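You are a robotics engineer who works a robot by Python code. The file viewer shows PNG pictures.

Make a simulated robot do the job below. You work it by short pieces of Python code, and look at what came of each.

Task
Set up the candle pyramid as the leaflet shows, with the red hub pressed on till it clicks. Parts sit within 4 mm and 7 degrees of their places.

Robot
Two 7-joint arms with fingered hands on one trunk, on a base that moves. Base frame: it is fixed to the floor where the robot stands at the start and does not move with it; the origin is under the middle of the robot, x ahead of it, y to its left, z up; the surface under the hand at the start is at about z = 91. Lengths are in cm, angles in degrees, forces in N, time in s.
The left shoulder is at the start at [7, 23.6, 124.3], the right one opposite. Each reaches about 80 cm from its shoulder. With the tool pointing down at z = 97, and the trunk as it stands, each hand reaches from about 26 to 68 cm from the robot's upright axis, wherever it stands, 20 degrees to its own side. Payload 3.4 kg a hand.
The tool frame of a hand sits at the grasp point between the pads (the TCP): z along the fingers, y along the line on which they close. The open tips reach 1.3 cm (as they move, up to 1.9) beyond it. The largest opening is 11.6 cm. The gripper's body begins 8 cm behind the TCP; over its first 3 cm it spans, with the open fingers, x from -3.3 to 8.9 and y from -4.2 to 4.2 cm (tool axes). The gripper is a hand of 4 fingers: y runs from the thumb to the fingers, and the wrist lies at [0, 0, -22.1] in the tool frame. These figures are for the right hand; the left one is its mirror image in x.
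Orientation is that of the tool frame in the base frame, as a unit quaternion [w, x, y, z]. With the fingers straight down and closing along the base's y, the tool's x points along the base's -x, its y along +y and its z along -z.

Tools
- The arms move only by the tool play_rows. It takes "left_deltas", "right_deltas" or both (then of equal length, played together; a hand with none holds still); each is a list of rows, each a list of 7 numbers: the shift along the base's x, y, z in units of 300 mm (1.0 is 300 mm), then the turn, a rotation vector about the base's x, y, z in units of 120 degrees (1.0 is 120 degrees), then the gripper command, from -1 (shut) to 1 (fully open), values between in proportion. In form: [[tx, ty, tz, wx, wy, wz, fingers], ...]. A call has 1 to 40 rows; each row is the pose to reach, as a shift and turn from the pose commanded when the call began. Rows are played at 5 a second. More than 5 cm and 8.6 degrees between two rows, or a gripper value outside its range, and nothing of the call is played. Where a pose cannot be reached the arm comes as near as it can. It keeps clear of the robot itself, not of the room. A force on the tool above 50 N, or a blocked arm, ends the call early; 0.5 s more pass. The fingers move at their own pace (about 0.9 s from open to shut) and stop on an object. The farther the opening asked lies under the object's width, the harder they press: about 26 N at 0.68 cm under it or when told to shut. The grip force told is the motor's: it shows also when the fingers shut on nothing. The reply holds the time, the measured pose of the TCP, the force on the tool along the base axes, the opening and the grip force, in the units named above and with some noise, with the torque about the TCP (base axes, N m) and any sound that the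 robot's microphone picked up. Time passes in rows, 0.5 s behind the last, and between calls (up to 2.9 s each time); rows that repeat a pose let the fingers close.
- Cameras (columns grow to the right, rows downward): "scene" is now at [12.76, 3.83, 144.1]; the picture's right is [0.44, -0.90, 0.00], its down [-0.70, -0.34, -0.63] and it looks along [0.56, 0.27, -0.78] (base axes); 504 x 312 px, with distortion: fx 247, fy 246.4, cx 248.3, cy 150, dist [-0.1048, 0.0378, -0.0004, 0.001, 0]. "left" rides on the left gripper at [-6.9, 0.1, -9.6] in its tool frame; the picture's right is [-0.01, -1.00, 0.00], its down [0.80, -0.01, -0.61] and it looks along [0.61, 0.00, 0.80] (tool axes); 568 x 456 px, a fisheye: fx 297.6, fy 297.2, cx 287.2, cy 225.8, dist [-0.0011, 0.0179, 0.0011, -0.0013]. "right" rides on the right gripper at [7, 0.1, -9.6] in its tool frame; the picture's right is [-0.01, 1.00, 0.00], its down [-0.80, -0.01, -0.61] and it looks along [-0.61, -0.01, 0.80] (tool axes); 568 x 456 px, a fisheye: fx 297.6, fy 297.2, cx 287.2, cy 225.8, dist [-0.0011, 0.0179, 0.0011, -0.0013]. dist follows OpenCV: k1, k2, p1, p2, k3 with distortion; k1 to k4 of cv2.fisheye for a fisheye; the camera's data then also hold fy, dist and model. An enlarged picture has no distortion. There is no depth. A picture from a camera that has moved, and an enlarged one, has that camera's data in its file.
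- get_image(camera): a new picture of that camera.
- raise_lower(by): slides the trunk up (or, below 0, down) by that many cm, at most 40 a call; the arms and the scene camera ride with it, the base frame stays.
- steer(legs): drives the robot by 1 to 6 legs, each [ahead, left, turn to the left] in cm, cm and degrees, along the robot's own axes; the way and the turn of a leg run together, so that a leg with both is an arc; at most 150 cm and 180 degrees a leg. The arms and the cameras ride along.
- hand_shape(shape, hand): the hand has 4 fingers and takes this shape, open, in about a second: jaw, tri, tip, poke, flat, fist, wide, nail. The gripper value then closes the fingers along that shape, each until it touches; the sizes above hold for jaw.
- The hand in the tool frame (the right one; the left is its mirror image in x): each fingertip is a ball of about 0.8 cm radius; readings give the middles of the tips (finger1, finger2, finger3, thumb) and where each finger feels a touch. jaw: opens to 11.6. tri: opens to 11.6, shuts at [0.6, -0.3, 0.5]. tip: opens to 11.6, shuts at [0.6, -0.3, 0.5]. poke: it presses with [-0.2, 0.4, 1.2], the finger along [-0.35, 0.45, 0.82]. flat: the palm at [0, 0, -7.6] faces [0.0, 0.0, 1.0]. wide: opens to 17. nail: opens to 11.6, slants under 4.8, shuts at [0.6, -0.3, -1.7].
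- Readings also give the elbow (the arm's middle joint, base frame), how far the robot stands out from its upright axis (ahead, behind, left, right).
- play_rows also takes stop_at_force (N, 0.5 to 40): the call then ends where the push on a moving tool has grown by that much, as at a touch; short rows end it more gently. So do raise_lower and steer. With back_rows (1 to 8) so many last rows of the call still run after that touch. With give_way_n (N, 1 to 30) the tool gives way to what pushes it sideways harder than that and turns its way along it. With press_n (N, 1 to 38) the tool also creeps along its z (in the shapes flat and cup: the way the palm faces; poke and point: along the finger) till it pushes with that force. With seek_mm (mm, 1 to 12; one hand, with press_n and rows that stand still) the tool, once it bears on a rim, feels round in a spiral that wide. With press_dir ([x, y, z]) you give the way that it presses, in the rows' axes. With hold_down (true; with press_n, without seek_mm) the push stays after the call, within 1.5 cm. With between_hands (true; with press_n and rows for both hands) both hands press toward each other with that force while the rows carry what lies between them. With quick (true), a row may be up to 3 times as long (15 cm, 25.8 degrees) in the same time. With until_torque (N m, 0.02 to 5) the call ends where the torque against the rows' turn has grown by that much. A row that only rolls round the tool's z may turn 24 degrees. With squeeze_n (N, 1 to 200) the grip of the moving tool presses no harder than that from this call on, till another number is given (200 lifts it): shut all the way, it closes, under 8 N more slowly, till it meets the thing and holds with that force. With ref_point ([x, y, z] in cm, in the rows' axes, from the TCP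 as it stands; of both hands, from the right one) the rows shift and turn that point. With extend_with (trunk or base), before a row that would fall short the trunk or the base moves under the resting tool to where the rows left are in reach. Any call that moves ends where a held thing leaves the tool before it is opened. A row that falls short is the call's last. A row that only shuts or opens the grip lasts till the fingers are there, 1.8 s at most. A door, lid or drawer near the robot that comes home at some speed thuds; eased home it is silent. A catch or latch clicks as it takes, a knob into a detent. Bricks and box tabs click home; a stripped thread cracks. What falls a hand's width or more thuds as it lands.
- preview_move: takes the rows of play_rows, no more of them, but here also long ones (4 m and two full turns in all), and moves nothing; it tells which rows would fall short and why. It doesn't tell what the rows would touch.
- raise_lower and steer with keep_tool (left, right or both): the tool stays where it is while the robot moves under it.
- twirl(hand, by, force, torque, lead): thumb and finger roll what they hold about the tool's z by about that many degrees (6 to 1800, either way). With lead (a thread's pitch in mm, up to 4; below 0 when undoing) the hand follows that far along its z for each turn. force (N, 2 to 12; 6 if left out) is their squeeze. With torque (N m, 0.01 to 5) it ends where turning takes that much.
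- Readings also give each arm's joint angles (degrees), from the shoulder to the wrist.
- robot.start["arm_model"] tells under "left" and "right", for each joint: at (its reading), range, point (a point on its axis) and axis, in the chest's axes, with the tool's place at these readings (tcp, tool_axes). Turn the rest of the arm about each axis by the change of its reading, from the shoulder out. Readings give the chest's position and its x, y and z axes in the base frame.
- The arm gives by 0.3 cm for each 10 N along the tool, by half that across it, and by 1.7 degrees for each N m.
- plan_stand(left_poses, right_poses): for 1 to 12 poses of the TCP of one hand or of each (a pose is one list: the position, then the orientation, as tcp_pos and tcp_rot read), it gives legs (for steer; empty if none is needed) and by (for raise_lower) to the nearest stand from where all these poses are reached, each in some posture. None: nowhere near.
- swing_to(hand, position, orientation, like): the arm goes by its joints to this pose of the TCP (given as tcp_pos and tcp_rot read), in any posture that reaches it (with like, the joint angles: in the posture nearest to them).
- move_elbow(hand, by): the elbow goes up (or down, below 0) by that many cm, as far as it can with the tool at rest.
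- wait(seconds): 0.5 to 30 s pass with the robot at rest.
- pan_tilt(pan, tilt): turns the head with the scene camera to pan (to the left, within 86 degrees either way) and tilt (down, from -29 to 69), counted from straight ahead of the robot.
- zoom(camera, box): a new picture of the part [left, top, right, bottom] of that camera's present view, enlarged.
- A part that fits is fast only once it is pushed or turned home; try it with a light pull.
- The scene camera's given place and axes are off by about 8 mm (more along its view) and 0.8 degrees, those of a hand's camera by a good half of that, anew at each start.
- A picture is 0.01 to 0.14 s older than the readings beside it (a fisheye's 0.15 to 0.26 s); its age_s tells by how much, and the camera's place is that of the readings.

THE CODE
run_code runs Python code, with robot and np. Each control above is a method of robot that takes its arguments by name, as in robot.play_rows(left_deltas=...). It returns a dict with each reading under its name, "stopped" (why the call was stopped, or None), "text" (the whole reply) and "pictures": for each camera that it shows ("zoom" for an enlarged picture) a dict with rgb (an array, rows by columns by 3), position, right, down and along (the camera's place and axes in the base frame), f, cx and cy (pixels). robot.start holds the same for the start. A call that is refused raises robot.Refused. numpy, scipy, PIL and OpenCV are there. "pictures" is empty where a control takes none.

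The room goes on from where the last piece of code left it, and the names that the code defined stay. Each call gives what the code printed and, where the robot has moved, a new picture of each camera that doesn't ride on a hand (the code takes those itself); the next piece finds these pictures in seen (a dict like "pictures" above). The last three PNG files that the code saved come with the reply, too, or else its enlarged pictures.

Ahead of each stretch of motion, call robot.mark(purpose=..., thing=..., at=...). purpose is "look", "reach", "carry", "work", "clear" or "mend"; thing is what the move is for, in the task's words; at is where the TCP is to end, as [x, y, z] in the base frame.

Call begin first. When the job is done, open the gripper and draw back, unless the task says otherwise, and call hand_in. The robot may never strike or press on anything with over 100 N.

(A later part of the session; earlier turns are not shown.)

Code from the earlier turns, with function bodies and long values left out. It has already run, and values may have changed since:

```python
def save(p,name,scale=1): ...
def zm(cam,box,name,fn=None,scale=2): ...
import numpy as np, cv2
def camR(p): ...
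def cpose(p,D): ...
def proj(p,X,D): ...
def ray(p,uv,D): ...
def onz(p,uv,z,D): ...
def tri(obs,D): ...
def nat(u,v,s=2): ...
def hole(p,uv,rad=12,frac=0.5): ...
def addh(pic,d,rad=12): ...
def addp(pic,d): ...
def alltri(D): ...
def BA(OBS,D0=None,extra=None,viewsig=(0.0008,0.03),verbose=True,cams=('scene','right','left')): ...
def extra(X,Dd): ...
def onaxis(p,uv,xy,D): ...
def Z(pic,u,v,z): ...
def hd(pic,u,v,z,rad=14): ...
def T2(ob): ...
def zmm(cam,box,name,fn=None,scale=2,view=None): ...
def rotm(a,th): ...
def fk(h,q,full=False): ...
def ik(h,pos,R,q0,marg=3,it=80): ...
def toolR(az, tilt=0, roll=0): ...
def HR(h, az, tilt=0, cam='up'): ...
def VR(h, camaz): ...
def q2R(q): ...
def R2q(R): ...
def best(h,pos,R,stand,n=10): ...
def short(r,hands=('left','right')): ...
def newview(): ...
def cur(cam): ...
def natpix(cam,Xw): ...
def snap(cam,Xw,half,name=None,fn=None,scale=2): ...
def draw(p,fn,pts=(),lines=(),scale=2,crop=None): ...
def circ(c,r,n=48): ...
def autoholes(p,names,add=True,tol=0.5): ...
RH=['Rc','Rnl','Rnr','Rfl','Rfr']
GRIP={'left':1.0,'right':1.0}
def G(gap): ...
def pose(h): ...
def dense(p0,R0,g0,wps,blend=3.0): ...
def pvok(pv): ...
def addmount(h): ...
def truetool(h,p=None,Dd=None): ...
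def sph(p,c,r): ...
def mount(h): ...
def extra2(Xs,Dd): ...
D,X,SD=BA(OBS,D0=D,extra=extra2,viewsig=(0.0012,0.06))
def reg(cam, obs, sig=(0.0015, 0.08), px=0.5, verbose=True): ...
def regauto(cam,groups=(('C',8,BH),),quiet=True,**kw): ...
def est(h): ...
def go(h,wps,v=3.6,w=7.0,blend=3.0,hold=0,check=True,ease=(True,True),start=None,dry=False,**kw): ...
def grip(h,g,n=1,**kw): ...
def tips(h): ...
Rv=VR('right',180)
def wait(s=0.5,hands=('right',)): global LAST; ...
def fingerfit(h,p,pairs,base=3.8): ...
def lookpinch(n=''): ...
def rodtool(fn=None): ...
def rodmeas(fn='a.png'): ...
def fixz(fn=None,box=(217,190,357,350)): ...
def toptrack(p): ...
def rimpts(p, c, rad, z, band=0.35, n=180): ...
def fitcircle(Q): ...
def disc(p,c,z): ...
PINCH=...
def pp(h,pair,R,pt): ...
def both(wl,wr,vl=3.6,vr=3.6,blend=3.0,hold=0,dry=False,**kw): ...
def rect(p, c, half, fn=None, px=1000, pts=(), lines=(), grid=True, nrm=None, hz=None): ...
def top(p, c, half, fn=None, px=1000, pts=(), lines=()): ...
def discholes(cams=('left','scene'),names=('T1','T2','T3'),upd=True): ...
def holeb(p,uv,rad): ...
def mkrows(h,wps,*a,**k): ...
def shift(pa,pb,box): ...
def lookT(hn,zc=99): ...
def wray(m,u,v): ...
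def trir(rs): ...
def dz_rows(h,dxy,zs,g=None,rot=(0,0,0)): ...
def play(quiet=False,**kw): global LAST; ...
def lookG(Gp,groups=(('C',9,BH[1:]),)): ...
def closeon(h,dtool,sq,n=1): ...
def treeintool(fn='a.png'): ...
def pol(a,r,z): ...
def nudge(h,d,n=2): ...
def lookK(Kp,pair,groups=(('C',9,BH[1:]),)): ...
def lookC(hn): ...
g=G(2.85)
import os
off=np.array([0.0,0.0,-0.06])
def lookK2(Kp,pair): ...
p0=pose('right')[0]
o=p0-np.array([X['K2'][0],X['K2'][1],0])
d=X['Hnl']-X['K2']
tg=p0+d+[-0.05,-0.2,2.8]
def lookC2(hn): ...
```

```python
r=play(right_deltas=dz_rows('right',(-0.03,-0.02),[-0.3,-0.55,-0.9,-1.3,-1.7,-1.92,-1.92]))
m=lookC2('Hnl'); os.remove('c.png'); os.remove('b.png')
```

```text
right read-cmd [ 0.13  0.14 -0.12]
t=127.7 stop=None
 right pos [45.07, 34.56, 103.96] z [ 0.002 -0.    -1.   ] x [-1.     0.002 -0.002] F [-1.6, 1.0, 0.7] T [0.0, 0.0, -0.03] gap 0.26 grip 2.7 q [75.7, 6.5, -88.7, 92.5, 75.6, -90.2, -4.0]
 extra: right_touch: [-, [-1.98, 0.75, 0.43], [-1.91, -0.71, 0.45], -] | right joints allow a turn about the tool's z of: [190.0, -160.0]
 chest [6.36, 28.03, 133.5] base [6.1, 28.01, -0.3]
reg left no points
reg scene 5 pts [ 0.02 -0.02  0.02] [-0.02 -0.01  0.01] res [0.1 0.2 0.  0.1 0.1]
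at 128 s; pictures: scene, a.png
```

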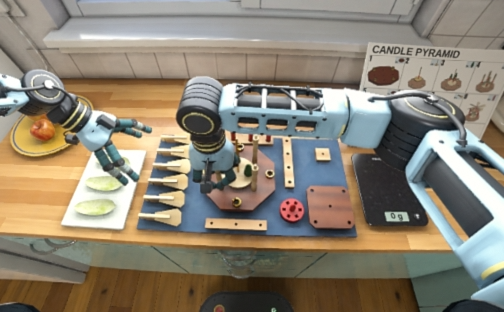

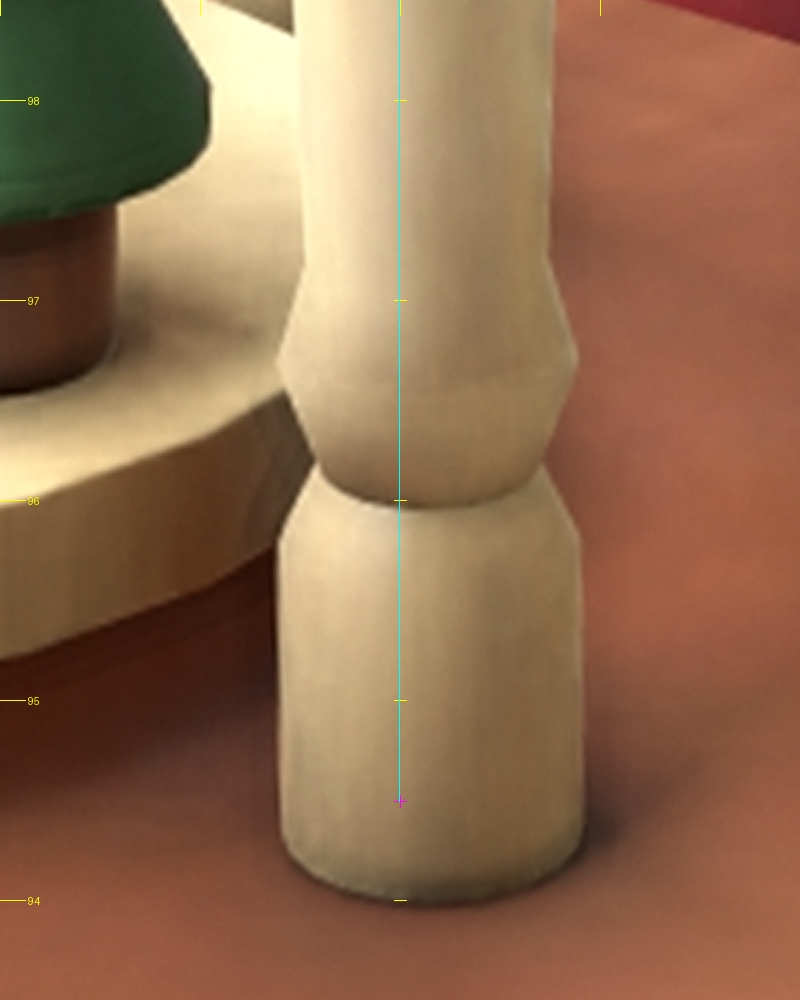

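```python
regauto('scene',[('Rc',7,RH)])
p=snap('scene',X['Rc']+[0,3,0],11,'ts'); m1=top(p,np.array([42.07,8.7,94.05]),10,'a.png',pts=[X[k] for k in RH])
p=snap('left',np.array([42.07,12.3,93.5]),7,'tl'); m2=rect(p,np.array([45.0,12.2,93.5]),4,'b.png',hz=2.5)
print(RH)
for az in (90,-90):
    R=VR('right',az); print(az,R.round(2).tolist())
    for pos in ([42.07,6.7,94.2],[51.15,29.94,113],[51.15,29.94,106.5]):
        try: print(pos,best('right',np.array(pos),R,None))
        except Exception as e: print('err',e)
```

```text
reg scene 5 pts [ 0.02 -0.02  0.02] [-0.01 -0.01  0.01] res [0.1 0.2 0.  0.1 0.1]
['Rc', 'Rnl', 'Rnr', 'Rfl', 'Rfr']
90 [[-0.0, 1.0, 0.0], [1.0, 0.0, 0.0], [0.0, 0.0, -1.0]]
err 'NoneType' object is not subscriptable
err 'NoneType' object is not subscriptable
err 'NoneType' object is not subscriptable
-90 [[0.0, -1.0, 0.0], [-1.0, -0.0, 0.0], [0.0, 0.0, -1.0]]
err 'NoneType' object is not subscriptable
err 'NoneType' object is not subscriptable
err 'NoneType' object is not subscriptable
at 128 s; pictures: a.png, b.png
```

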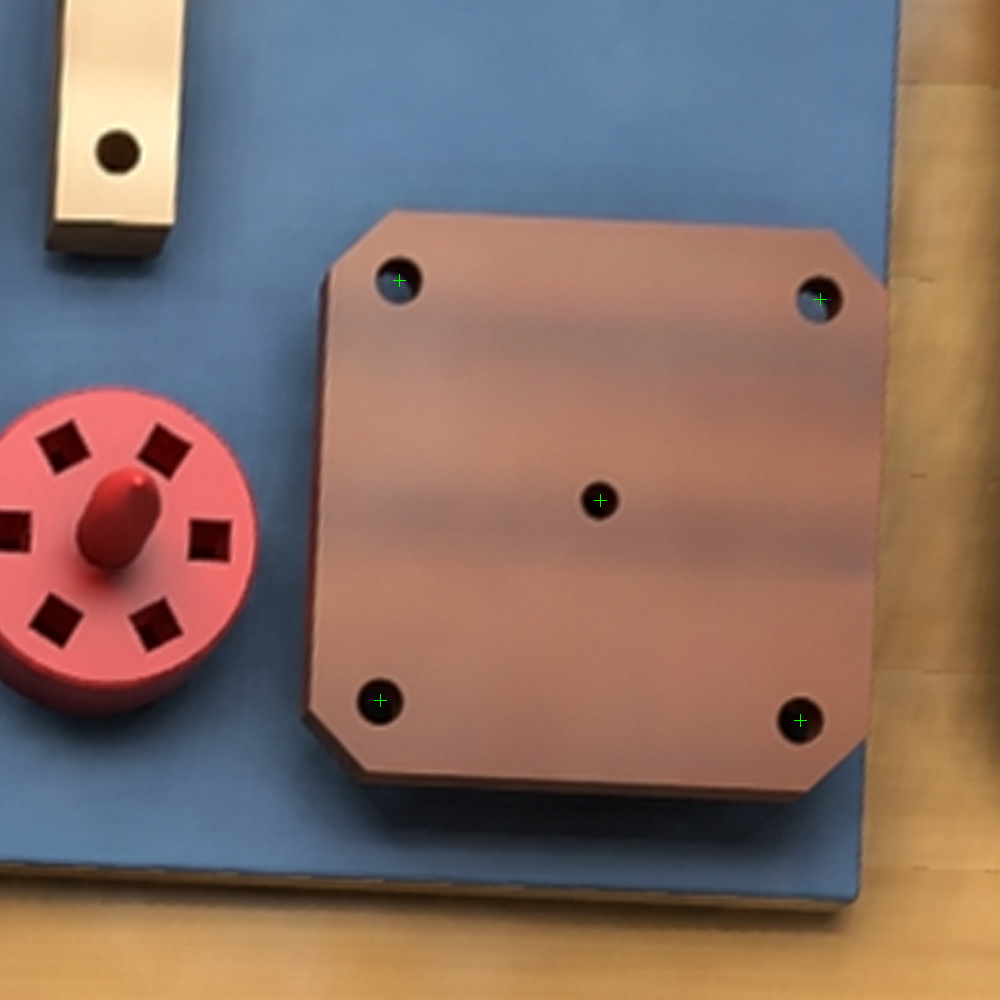

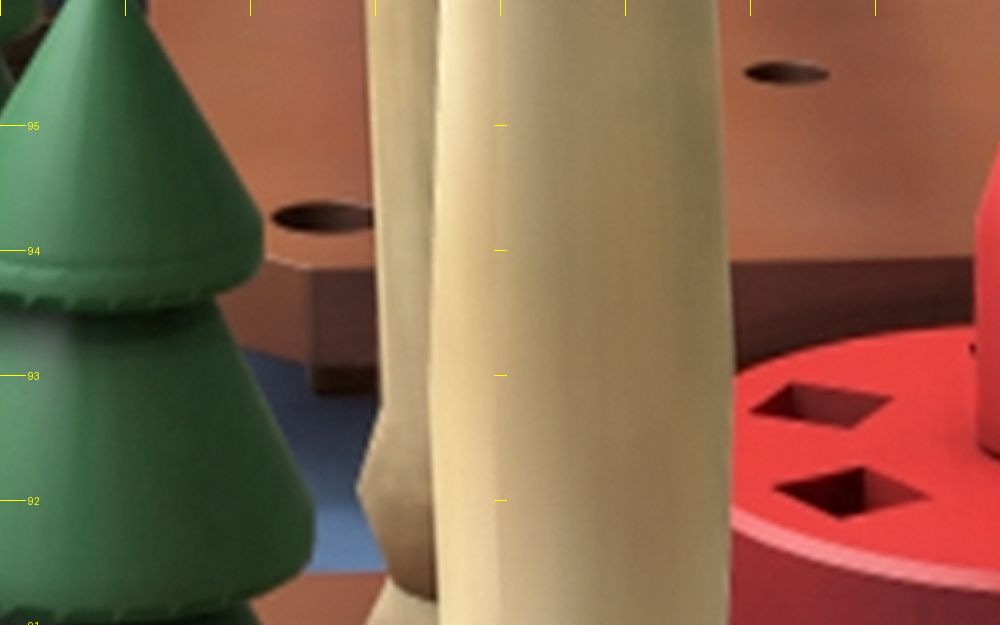

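```python
p0=pose('right')[0]
Rr=VR('right',90-2.6)
robot.mark(purpose="clear", thing="column", at=(p0+[0,0,5]).round(1).tolist())
grip('right',g,n=1)
robot.mark(purpose="reach", thing="roof", at=[42.1,6.7,94.1])
r=go('right',[(p0+[0,0,5.8],Rv,g),([43.5,19,109.5],VR('right',135),g),([42.1,6.7,101.5],Rr,1.0),([42.1,6.7,98.0],Rr,1.0)],v=3.2,blend=2.0)
r=robot.hand_shape(shape='wide',hand='right'); LAST=r; newview(); GRIP['right']=1.0; short(r,('right',)); print(r['right_fingertips'])
regauto('right',(('Rc',7,RH),)); t,R=truetool('right'); print(t.round(2),R.round(3))
p=cur('right'); draw(p,'a.png',pts=[X[k] for k in RH],lines=[sph(p,c,0.8) for c in tips('right')])
```

```text
right read-cmd [ 0.12  0.13 -0.17]
t=128.6 stop=None
 right pos [45.06, 34.55, 103.91] z [ 0.002 -0.    -1.   ] x [-1.     0.002 -0.002] F [-0.4, 0.1, -0.8] T [0.02, 0.02, -0.02] gap 2.91 grip 0.0 q [75.7, 6.5, -88.7, 92.5, 75.6, -90.1, -4.0]
 extra: left_mean force: [-0.17, -0.16, 0.19] | right_mean force: [0.19, 0.1, 0.68] | right joints allow a turn about the tool's z of: [190.0, -160.0]
 chest [6.36, 28.02, 133.49] base [6.1, 28.01, -0.3]
  right read-cmd [ 0.08 -0.2  -0.15]
t=133.5 stop=None
 right pos [42.06, 6.37, 98.02] z [ 0.002  0.004 -1.   ] x [0.042 0.999 0.004] F [0.1, 0.0, 0.1] T [-0.01, -0.01, -0.02] gap 11.54 grip 0.0 q [59.9, 64.0, -83.9, 125.3, 67.1, -80.3, 64.9]
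 extra: right joints allow a turn about the tool's z of: [110.0, -240.0]
 chest [6.36, 28.01, 133.31] base [6.1, 28.01, -0.3]
t=134.4 stop=None
 right pos [42.07, 6.39, 97.99] z [ 0.002  0.004 -1.   ] x [0.042 0.999 0.004] F [0.2, -0.4, -0.1] T [-0.02, 0.01, -0.01] gap 17.0 grip 0.1 q [59.9, 63.9, -83.9, 125.2, 67.1, -80.3, 65.0]
 chest [6.36, 28.01, 133.31] base [6.1, 28.01, -0.3]
[[1.94, 9.4, -1.37], [-1.89, 9.41, -1.29], [-1.89, -9.33, -1.32], [1.88, -9.5, -1.32]]
reg right 5 pts [ 0.04 -0.01 -0.01] [-0.06 -0.03 -0.04] res [0.2 0.3 0.3 0.3 0.2]
[42.08  6.38 97.89] [[ 0.042  0.999 -0.003]
 [ 0.999 -0.042  0.005]
 [ 0.005 -0.003 -1.   ]]
at 134 s; pictures: scene, a.png
```

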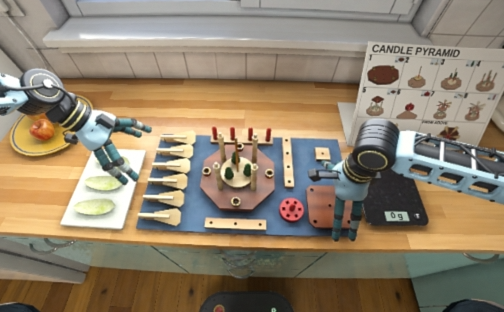

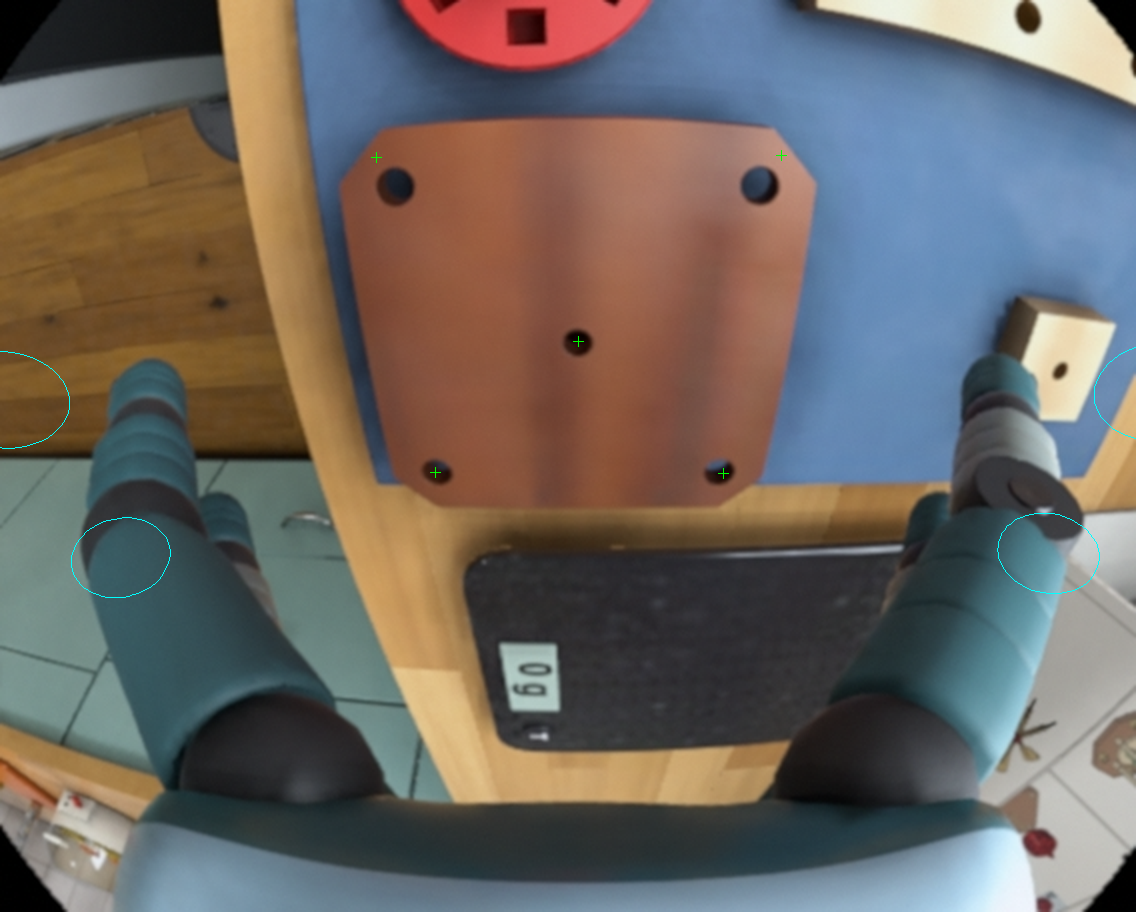

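```python
GW=lambda gap: 2*gap/17-1
gw=GW(13.2)
rows=[[0,0.15/30,-0.8/30,0,0,0,gw],[0,0.28/30,-2.0/30,0,0,0,gw],[0,0.28/30,-3.0/30,0,0,0,gw],[0,0.28/30,-3.6/30,0,0,0,gw],[0,0.28/30,-3.6/30,0,0,0,gw],[0,0.28/30,-3.6/30,0,0,0,gw]]
r=play(right_deltas=rows,squeeze_n=8); print(r['right_fingertips'])
regauto('right',(('Rc',7,RH),)); t,R=truetool('right'); print(t.round(2),R.round(3)); print(np.round(tips('right'),2))
save(cur('right'),'a.png',2)
```

```text
right read-cmd [ 0.15  0.05 -0.25]
t=136.2 stop=None
 right pos [42.13, 6.9, 94.32] z [ 0.002  0.004 -1.   ] x [0.042 0.999 0.004] F [0.5, 0.4, -0.9] T [0.01, -0.01, -0.01] gap 13.08 grip 0.0 q [56.4, 61.1, -86.0, 121.3, 62.6, -76.7, 65.2]
 extra: left_mean force: [-0.14, -0.13, -0.27] | right_mean force: [0.11, 0.02, 0.06] | right joints allow a turn about the tool's z of: [110.0, -240.0]
 chest [6.36, 28.01, 133.31] base [6.1, 28.01, -0.3]
[[1.94, 7.24, 0.06], [-1.88, 7.25, 0.13], [-1.92, -7.16, 0.06], [1.9, -7.31, -0.03]]
reg right 5 pts [0.05 0.02 0.01] [ 0.   -0.06  0.04] res [0.2 0.2 0.5 0.2 0.1]
[42.09  6.79 94.37] [[ 0.042  0.999 -0.002]
 [ 0.999 -0.042  0.005]
 [ 0.005 -0.002 -1.   ]]
[[49.4   8.42 94.3 ]
 [49.25  4.61 94.21]
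 [34.85  5.18 94.31]
 [34.87  9.   94.42]]
at 136 s; pictures: scene, a.png
```

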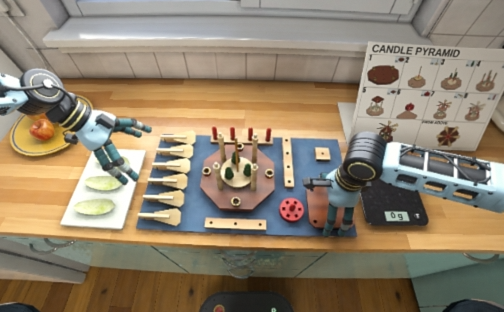

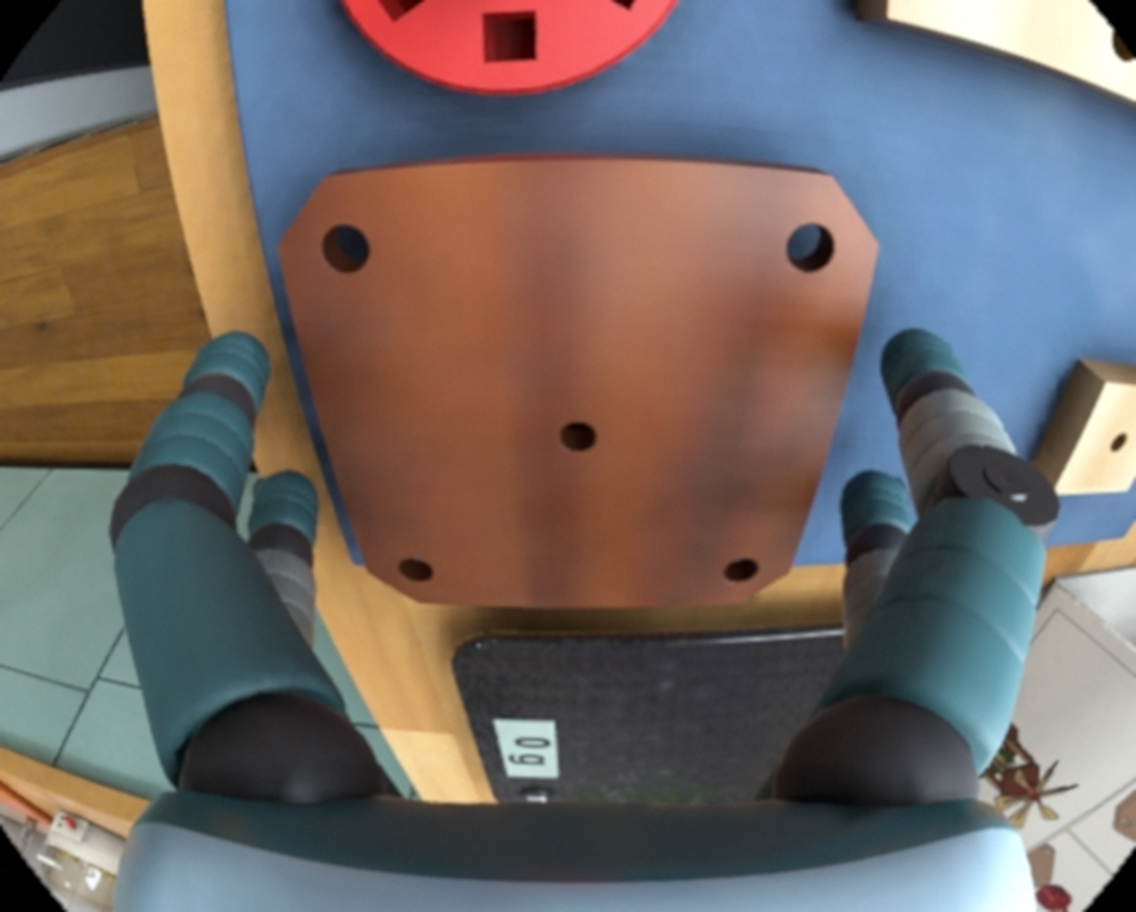

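```python
r=closeon('right',(-0.05,0,0.3),10)
regauto('right',(('Rc',7,RH),)); t,R=truetool('right'); print(t.round(2),R.round(3)); print(np.round(tips('right'),2))
save(cur('right'),'a.png',2)
```

```text
right read-cmd [ 0.04  0.   -0.15]
t=137.8 stop=None
 right pos [42.02, 6.8, 94.12] z [ 0.002  0.004 -1.   ] x [0.042 0.999 0.004] F [-0.7, -0.1, 1.5] T [0.01, 0.04, 0.0] gap 10.91 grip 9.8 q [56.1, 61.0, -86.1, 120.9, 62.4, -76.4, 65.0]
 extra: right_touch: [[1.99, 5.61, 0.1], [-1.97, 5.54, 0.15], [-1.89, -5.51, 0.07], [1.88, -5.57, 0.23]] | right joints allow a turn about the tool's z of: [110.0, -240.0]
 chest [6.37, 28.01, 133.32] base [6.1, 28.01, -0.3]
[[1.88, 6.19, 0.44], [-1.95, 6.14, 0.45], [-1.97, -6.2, 0.51], [1.96, -6.11, 0.61]]
reg right 5 pts [0.04 0.03 0.02] [-0.   -0.06 -0.03] res [0.3 0.2 0.6 0.2 0.2]
[42.06  6.72 94.05] [[ 0.043  0.999 -0.003]
 [ 0.999 -0.043  0.004]
 [ 0.004 -0.003 -1.   ]]
[[48.32  8.34 93.59]
 [48.11  4.51 93.57]
 [35.78  5.02 93.55]
 [36.04  8.94 93.47]]
at 138 s; pictures: scene, a.png
```

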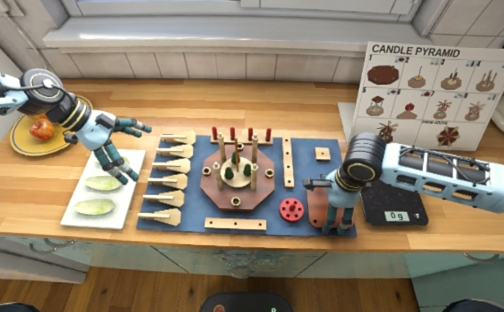

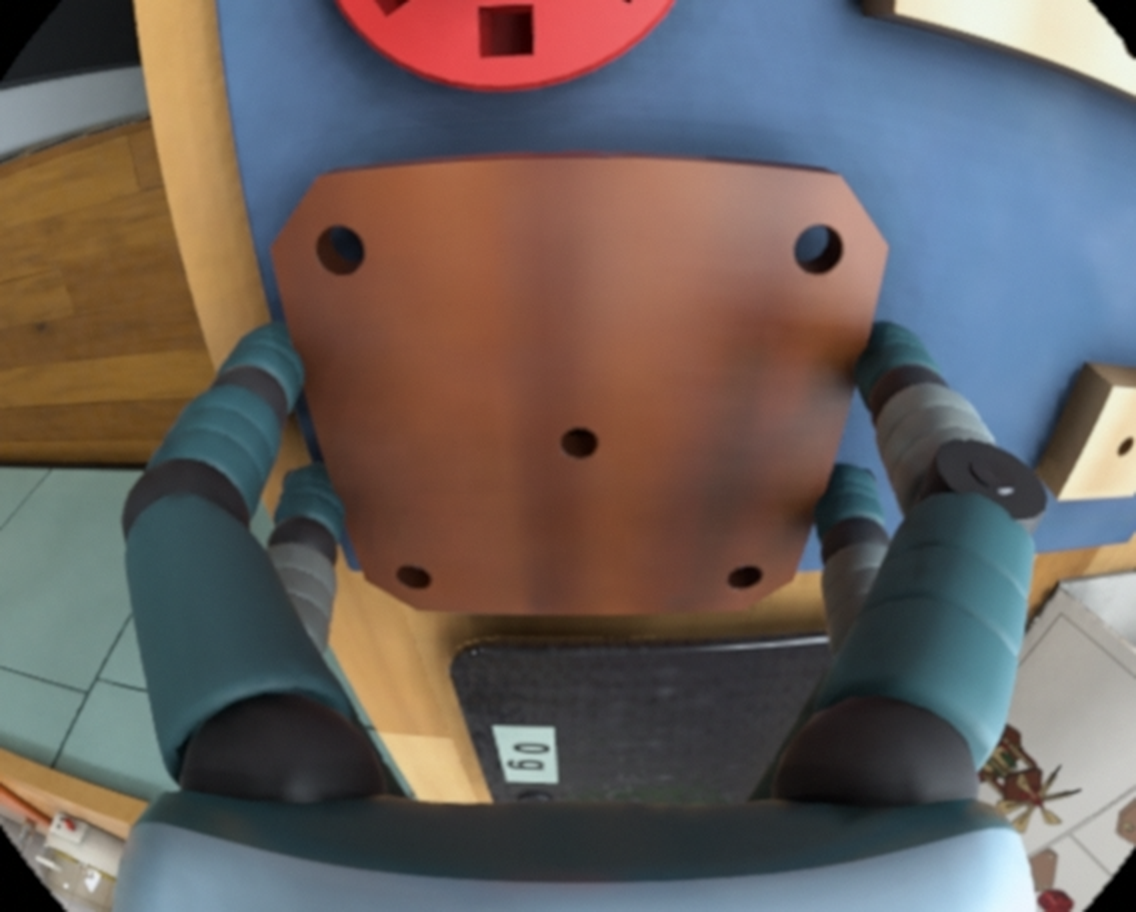

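```python
regauto('scene',[('Rc',7,['Rc','Rnl','Rfl'])])
C=X['C']; HN=['Hnl','Hnr','Hfl','Hfr']
ax=[[X[k],X[k]+[0,0,12.4]] for k in HN]+[[C,C+[0,0,16.05]]]
p=snap('left',C+[0,0,8],11,'tl'); ml=rect(p,C+[0,0,8],7.5,'a.png',hz=10,px=1400,lines=ax,pts=[a[1] for a in ax])
p=snap('scene',C+[0,0,8],11,'ts'); draw(p,'b.png',lines=ax,pts=[a[1] for a in ax]+[X['B%d'%i] for i in range(1,9)])
```

```text
reg scene 1 pts [ 0.01 -0.02  0.  ] [-0.02 -0.    0.01] res [0.]
at 138 s; pictures: a.png, b.png
```

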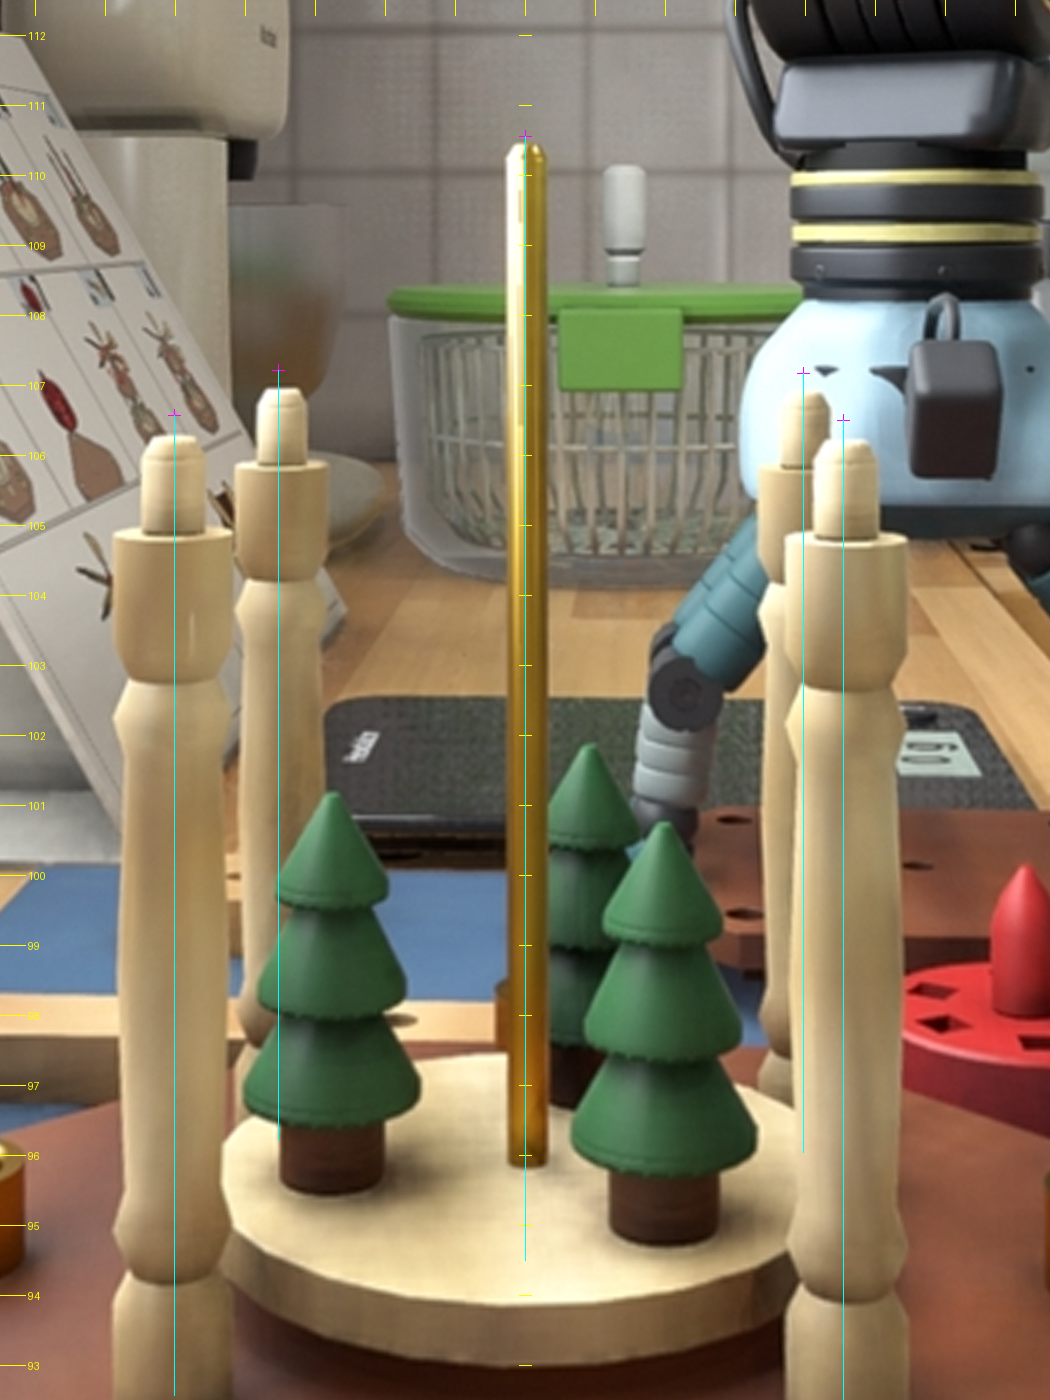

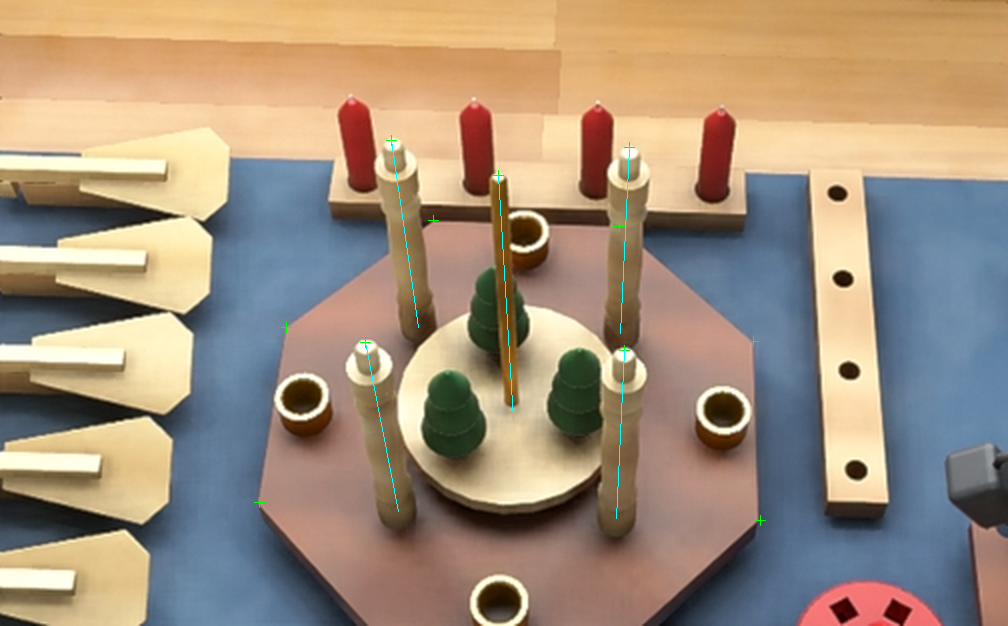

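```python
p0=pose('right')[0]
ROOF0={k:R.T@(X[k]-t) for k in RH}; print({k:v.round(2) for k,v in ROOF0.items()})
robot.mark(purpose="carry", thing="roof", at=[51.1,29.9,106.4])
r=go('right',[(p0+[0,0,6],Rr,-1),([44,13,110],Rr,-1),([47.5,21,113.2],Rr,-1),([51.02,29.8,113.2],Rr,-1),([51.02,29.8,112.15],Rr,-1)],v=3.0,blend=2.0,hold=2)
print(r['right_fingertips'])
def lookR(zr):
    p=snap('left',C+[0,0,zr-94.5],8,'tl'); ml=rect(p,np.array([C[0],C[1],zr-2]),7.5,'a.png',hz=5,px=1500,lines=ax)
    p=snap('scene',C+[0,0,zr-94.5-4],11,'ts'); draw(p,'b.png',lines=ax,pts=[X[k]+[0,0,zr-94.5] for k in HN+['C']]+[X['B%d'%i] for i in range(1,9)])
    save(cur('right'),'c.png',2)
    return ml
m=lookR(112.1)
```

```text
{'Rc': array([-0.03,  0.01, -0.  ]), 'Rnl': array([ 4.19, -4.18,  0.05]), 'Rnr': array([-4.22, -4.21,  0.02]), 'Rfl': array([ 4.18,  4.22, -0.03]), 'Rfr': array([-4.24,  4.2 , -0.05])}
  right read-cmd [ 0.07 -0.01 -0.19]
t=141.3 stop=None
 right pos [51.01, 29.87, 112.19] z [ 0.004 -0.002 -1.   ] x [ 0.051  0.999 -0.001] F [0.2, 0.1, -1.3] T [-0.03, 0.01, -0.03] gap 11.0 grip 10.2 q [80.9, 11.7, -78.0, 88.6, 80.2, -99.8, 77.9]
 extra: left_mean force: [-0.23, 0.14, 0.01] | right_mean force: [-0.31, -0.13, -0.29] | right_touch: [[1.93, 5.62, 0.17], [-1.85, 5.61, 0.16], [-1.98, -5.61, 0.1], [1.84, -5.59, 0.29]] | right joints allow a turn about the tool's z of: [100.0, -250.0]
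 chest [6.33, 28.07, 133.53] base [6.1, 28.01, -0.3]
[[1.88, 6.19, 0.44], [-1.95, 6.14, 0.45], [-1.97, -6.2, 0.51], [1.96, -6.11, 0.61]]
at 141 s; pictures: scene, a.png, b.png, c.png
```

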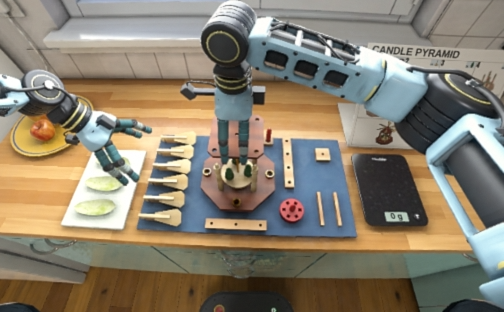

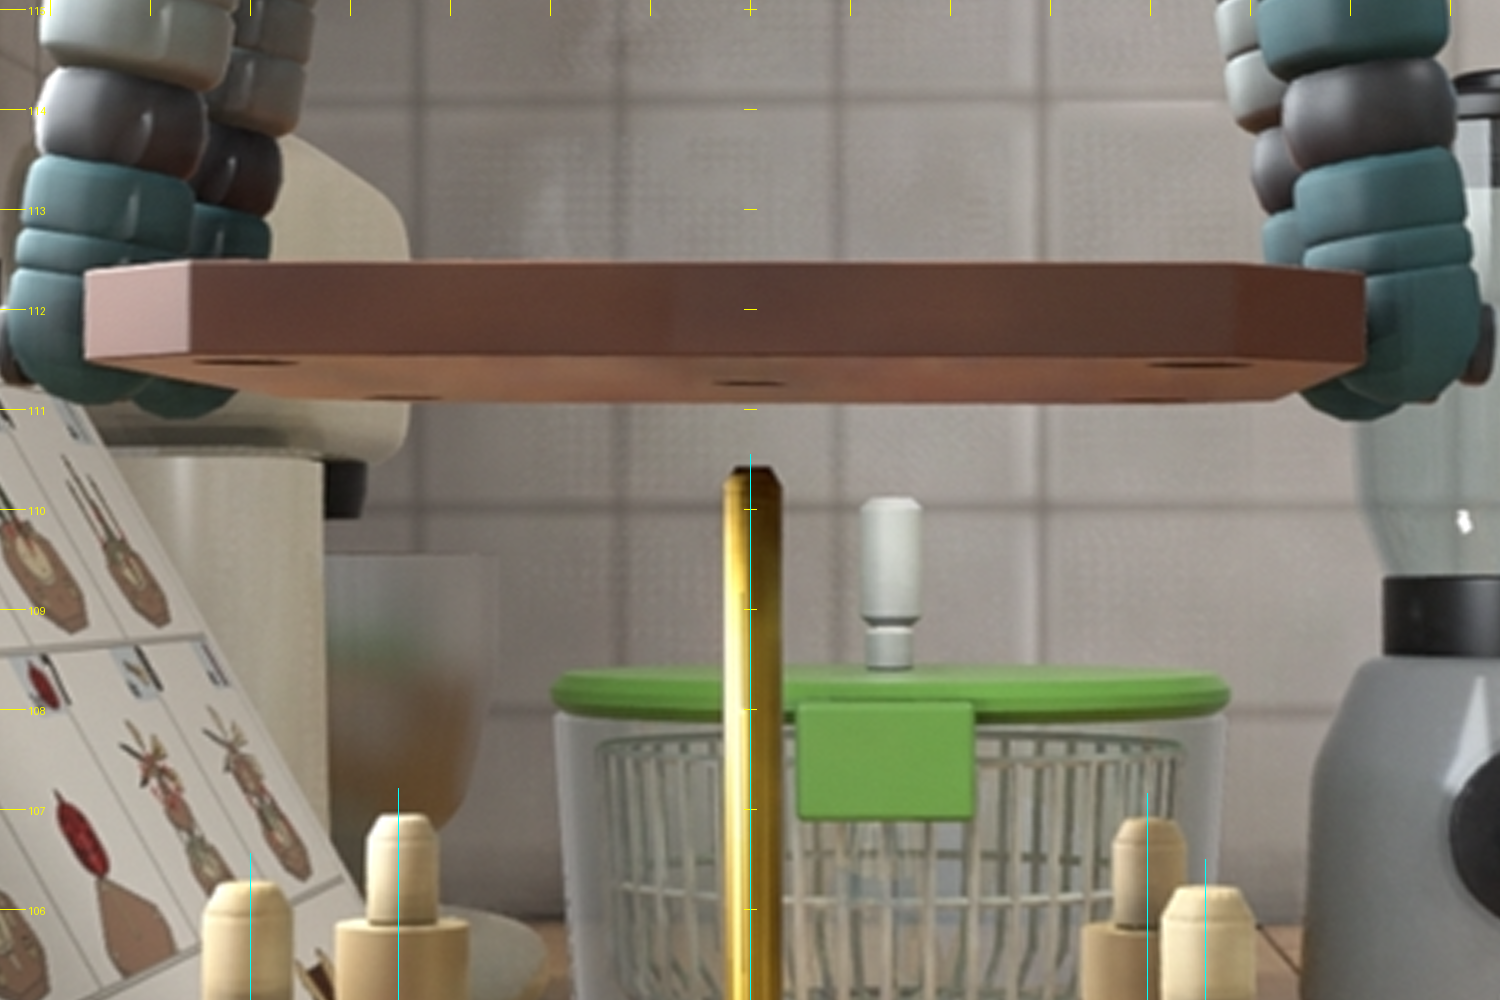

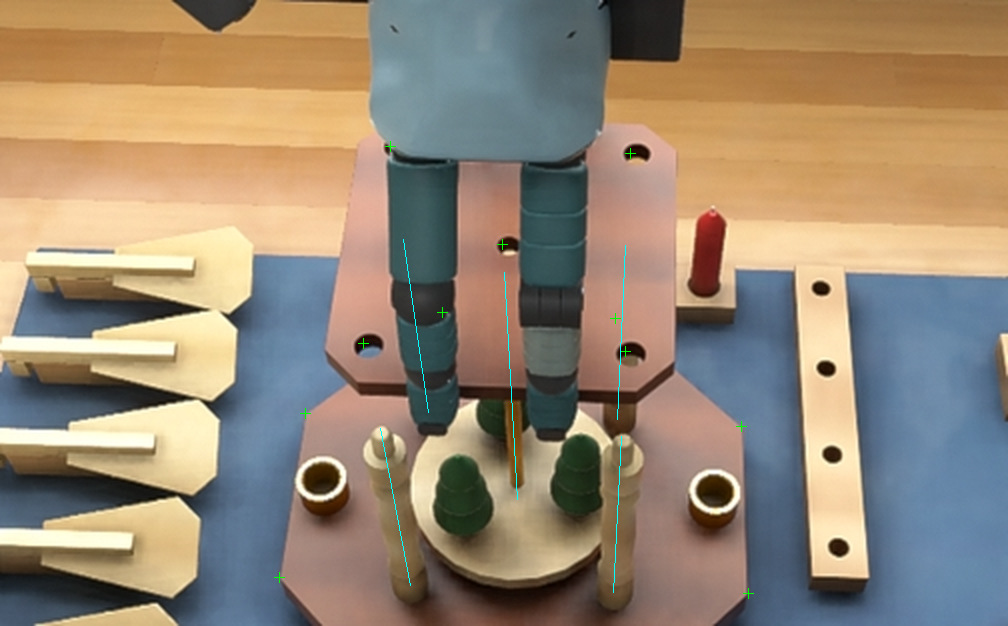

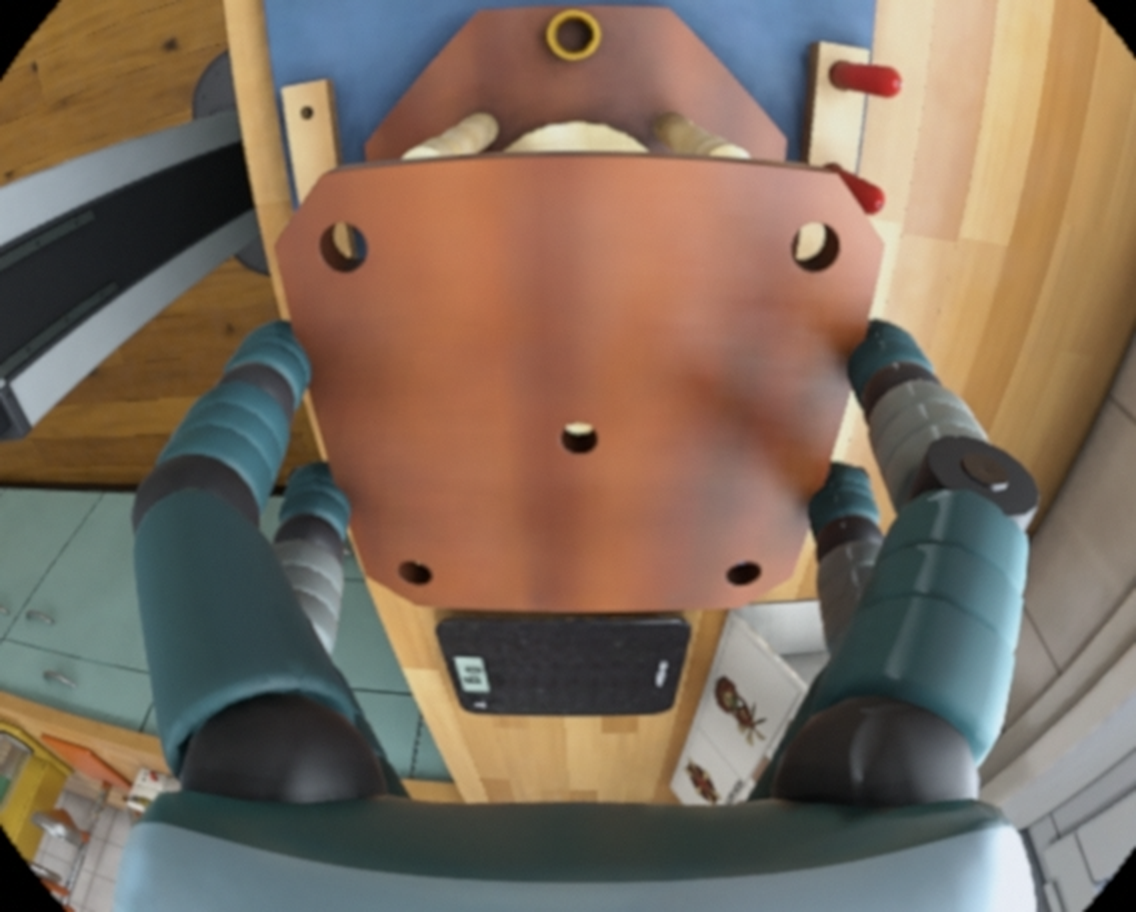

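```python
r=play(right_deltas=dz_rows('right',(-0.03,0.17),[-0.55,-0.55,-0.55]))
def lookR2(zr):
    p=snap('left',C+[0,0,zr-94.5],8,'tl'); ml=rect(p,np.array([C[0],C[1],zr-2]),7.5,'a.png',hz=3.5,px=1500,lines=ax)
    p=snap('scene',C+[0,0,zr-94.5-3],8,'ts'); top(p,np.array([C[0]-2.5,C[1],zr]),7.5,'b.png',px=1200,lines=ax,pts=[np.array([X[k][0],X[k][1],zr]) for k in HN+['C']]+[np.array([X[k][0],X[k][1],106.8]) for k in HN])
m=lookR2(111.6)
```

```text
right read-cmd [ 0.   -0.1  -0.13]
t=142.7 stop=None
 right pos [50.91, 29.95, 111.7] z [ 0.007 -0.004 -1.   ] x [ 0.048  0.999 -0.004] F [0.0, 0.3, -0.5] T [0.0, 0.01, -0.01] gap 11.0 grip 10.0 q [80.3, 11.8, -78.4, 88.7, 79.6, -99.2, 77.9]
 extra: left_mean force: [0.26, 0.01, -0.03] | right_mean force: [0.05, 0.08, -0.9] | right_touch: [[1.84, 5.63, 0.22], [-1.93, 5.64, 0.23], [-1.89, -5.57, 0.19], [1.83, -5.68, 0.31]] | right joints allow a turn about the tool's z of: [100.0, -250.0]
 chest [6.34, 28.12, 133.53] base [6.1, 28.01, -0.3]
at 143 s; pictures: scene, a.png, b.png
```

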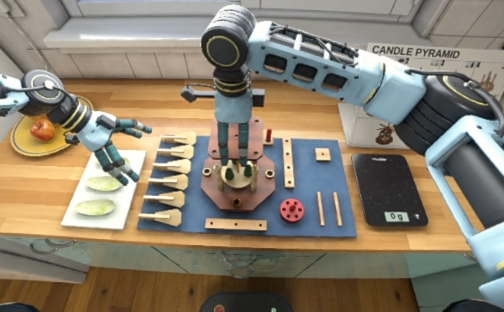

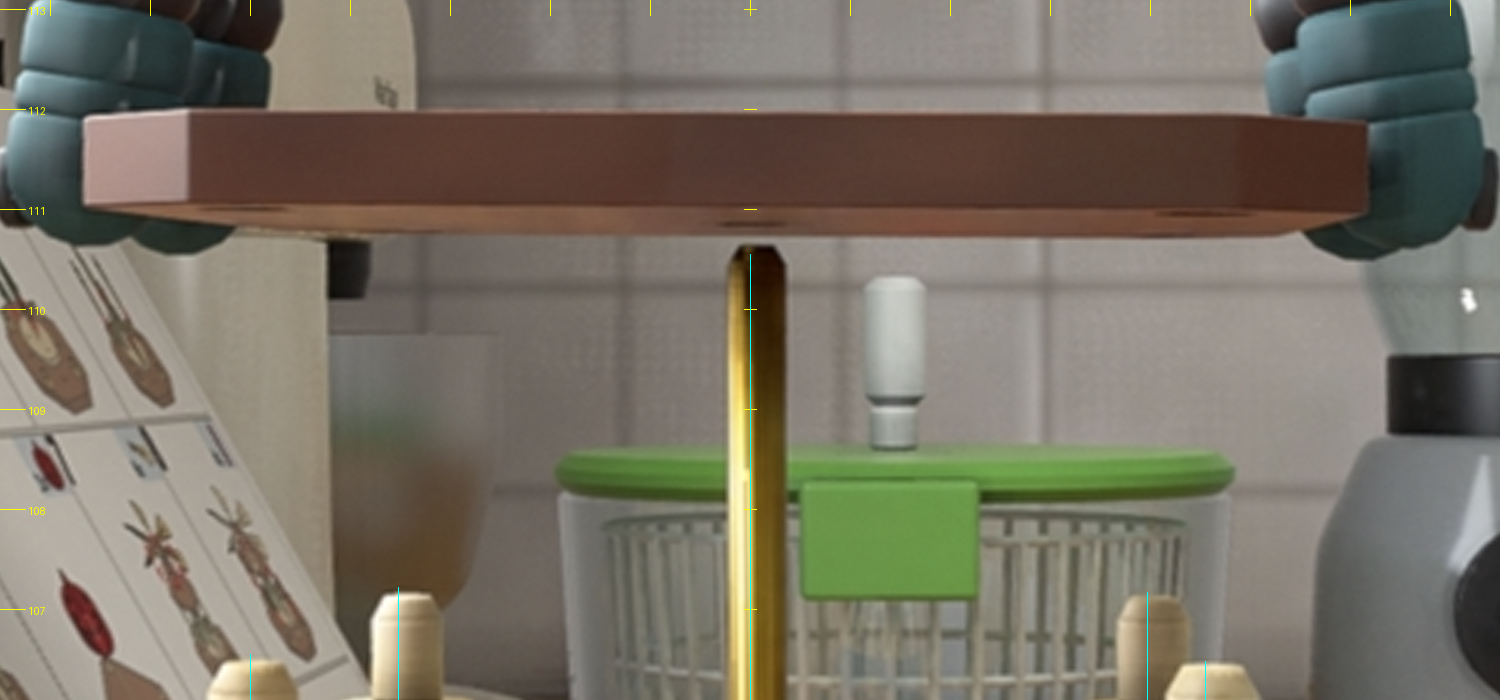

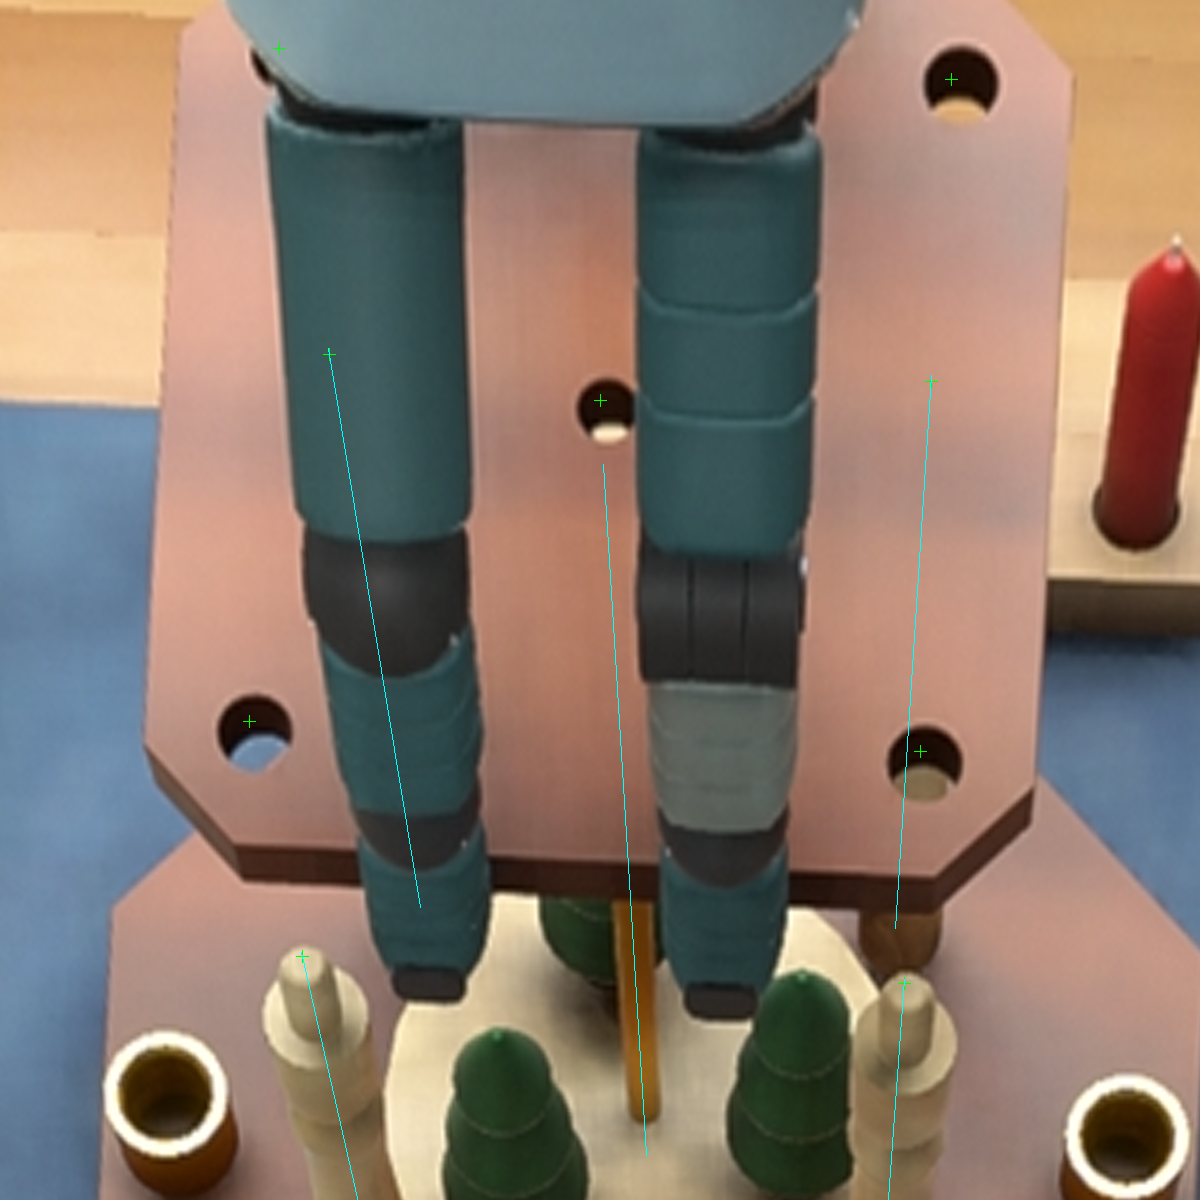

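```python
r=play(right_deltas=dz_rows('right',(-0.03,0.03),[-0.25,-0.5,-0.8,-1.2,-1.7,-2.2,-2.7,-3.2,-3.65,-3.65,-3.65]),stop_at_force=4)
m=lookR2(107.95)
```

```text
right read-cmd [ 0.14 -0.09 -0.18]
t=145.0 stop=None
 right pos [51.02, 29.99, 108.0] z [ 0.004 -0.004 -1.   ] x [ 0.05   0.999 -0.004] F [-0.8, 0.1, -0.3] T [-0.03, -0.01, 0.0] gap 10.99 grip 10.1 q [76.9, 11.9, -80.8, 88.2, 76.4, -95.9, 77.4]
 extra: left_mean force: [-0.08, 0.32, -0.05] | right_mean force: [0.15, -0.1, -0.55] | right_touch: [[1.95, 5.63, 0.2], [-1.87, 5.62, 0.19], [-1.94, -5.56, 0.22], [1.85, -5.63, 0.26]] | right joints allow a turn about the tool's z of: [100.0, -250.0]
 chest [6.34, 28.12, 133.53] base [6.1, 28.01, -0.3]
at 145 s; pictures: scene, a.png, b.png
```

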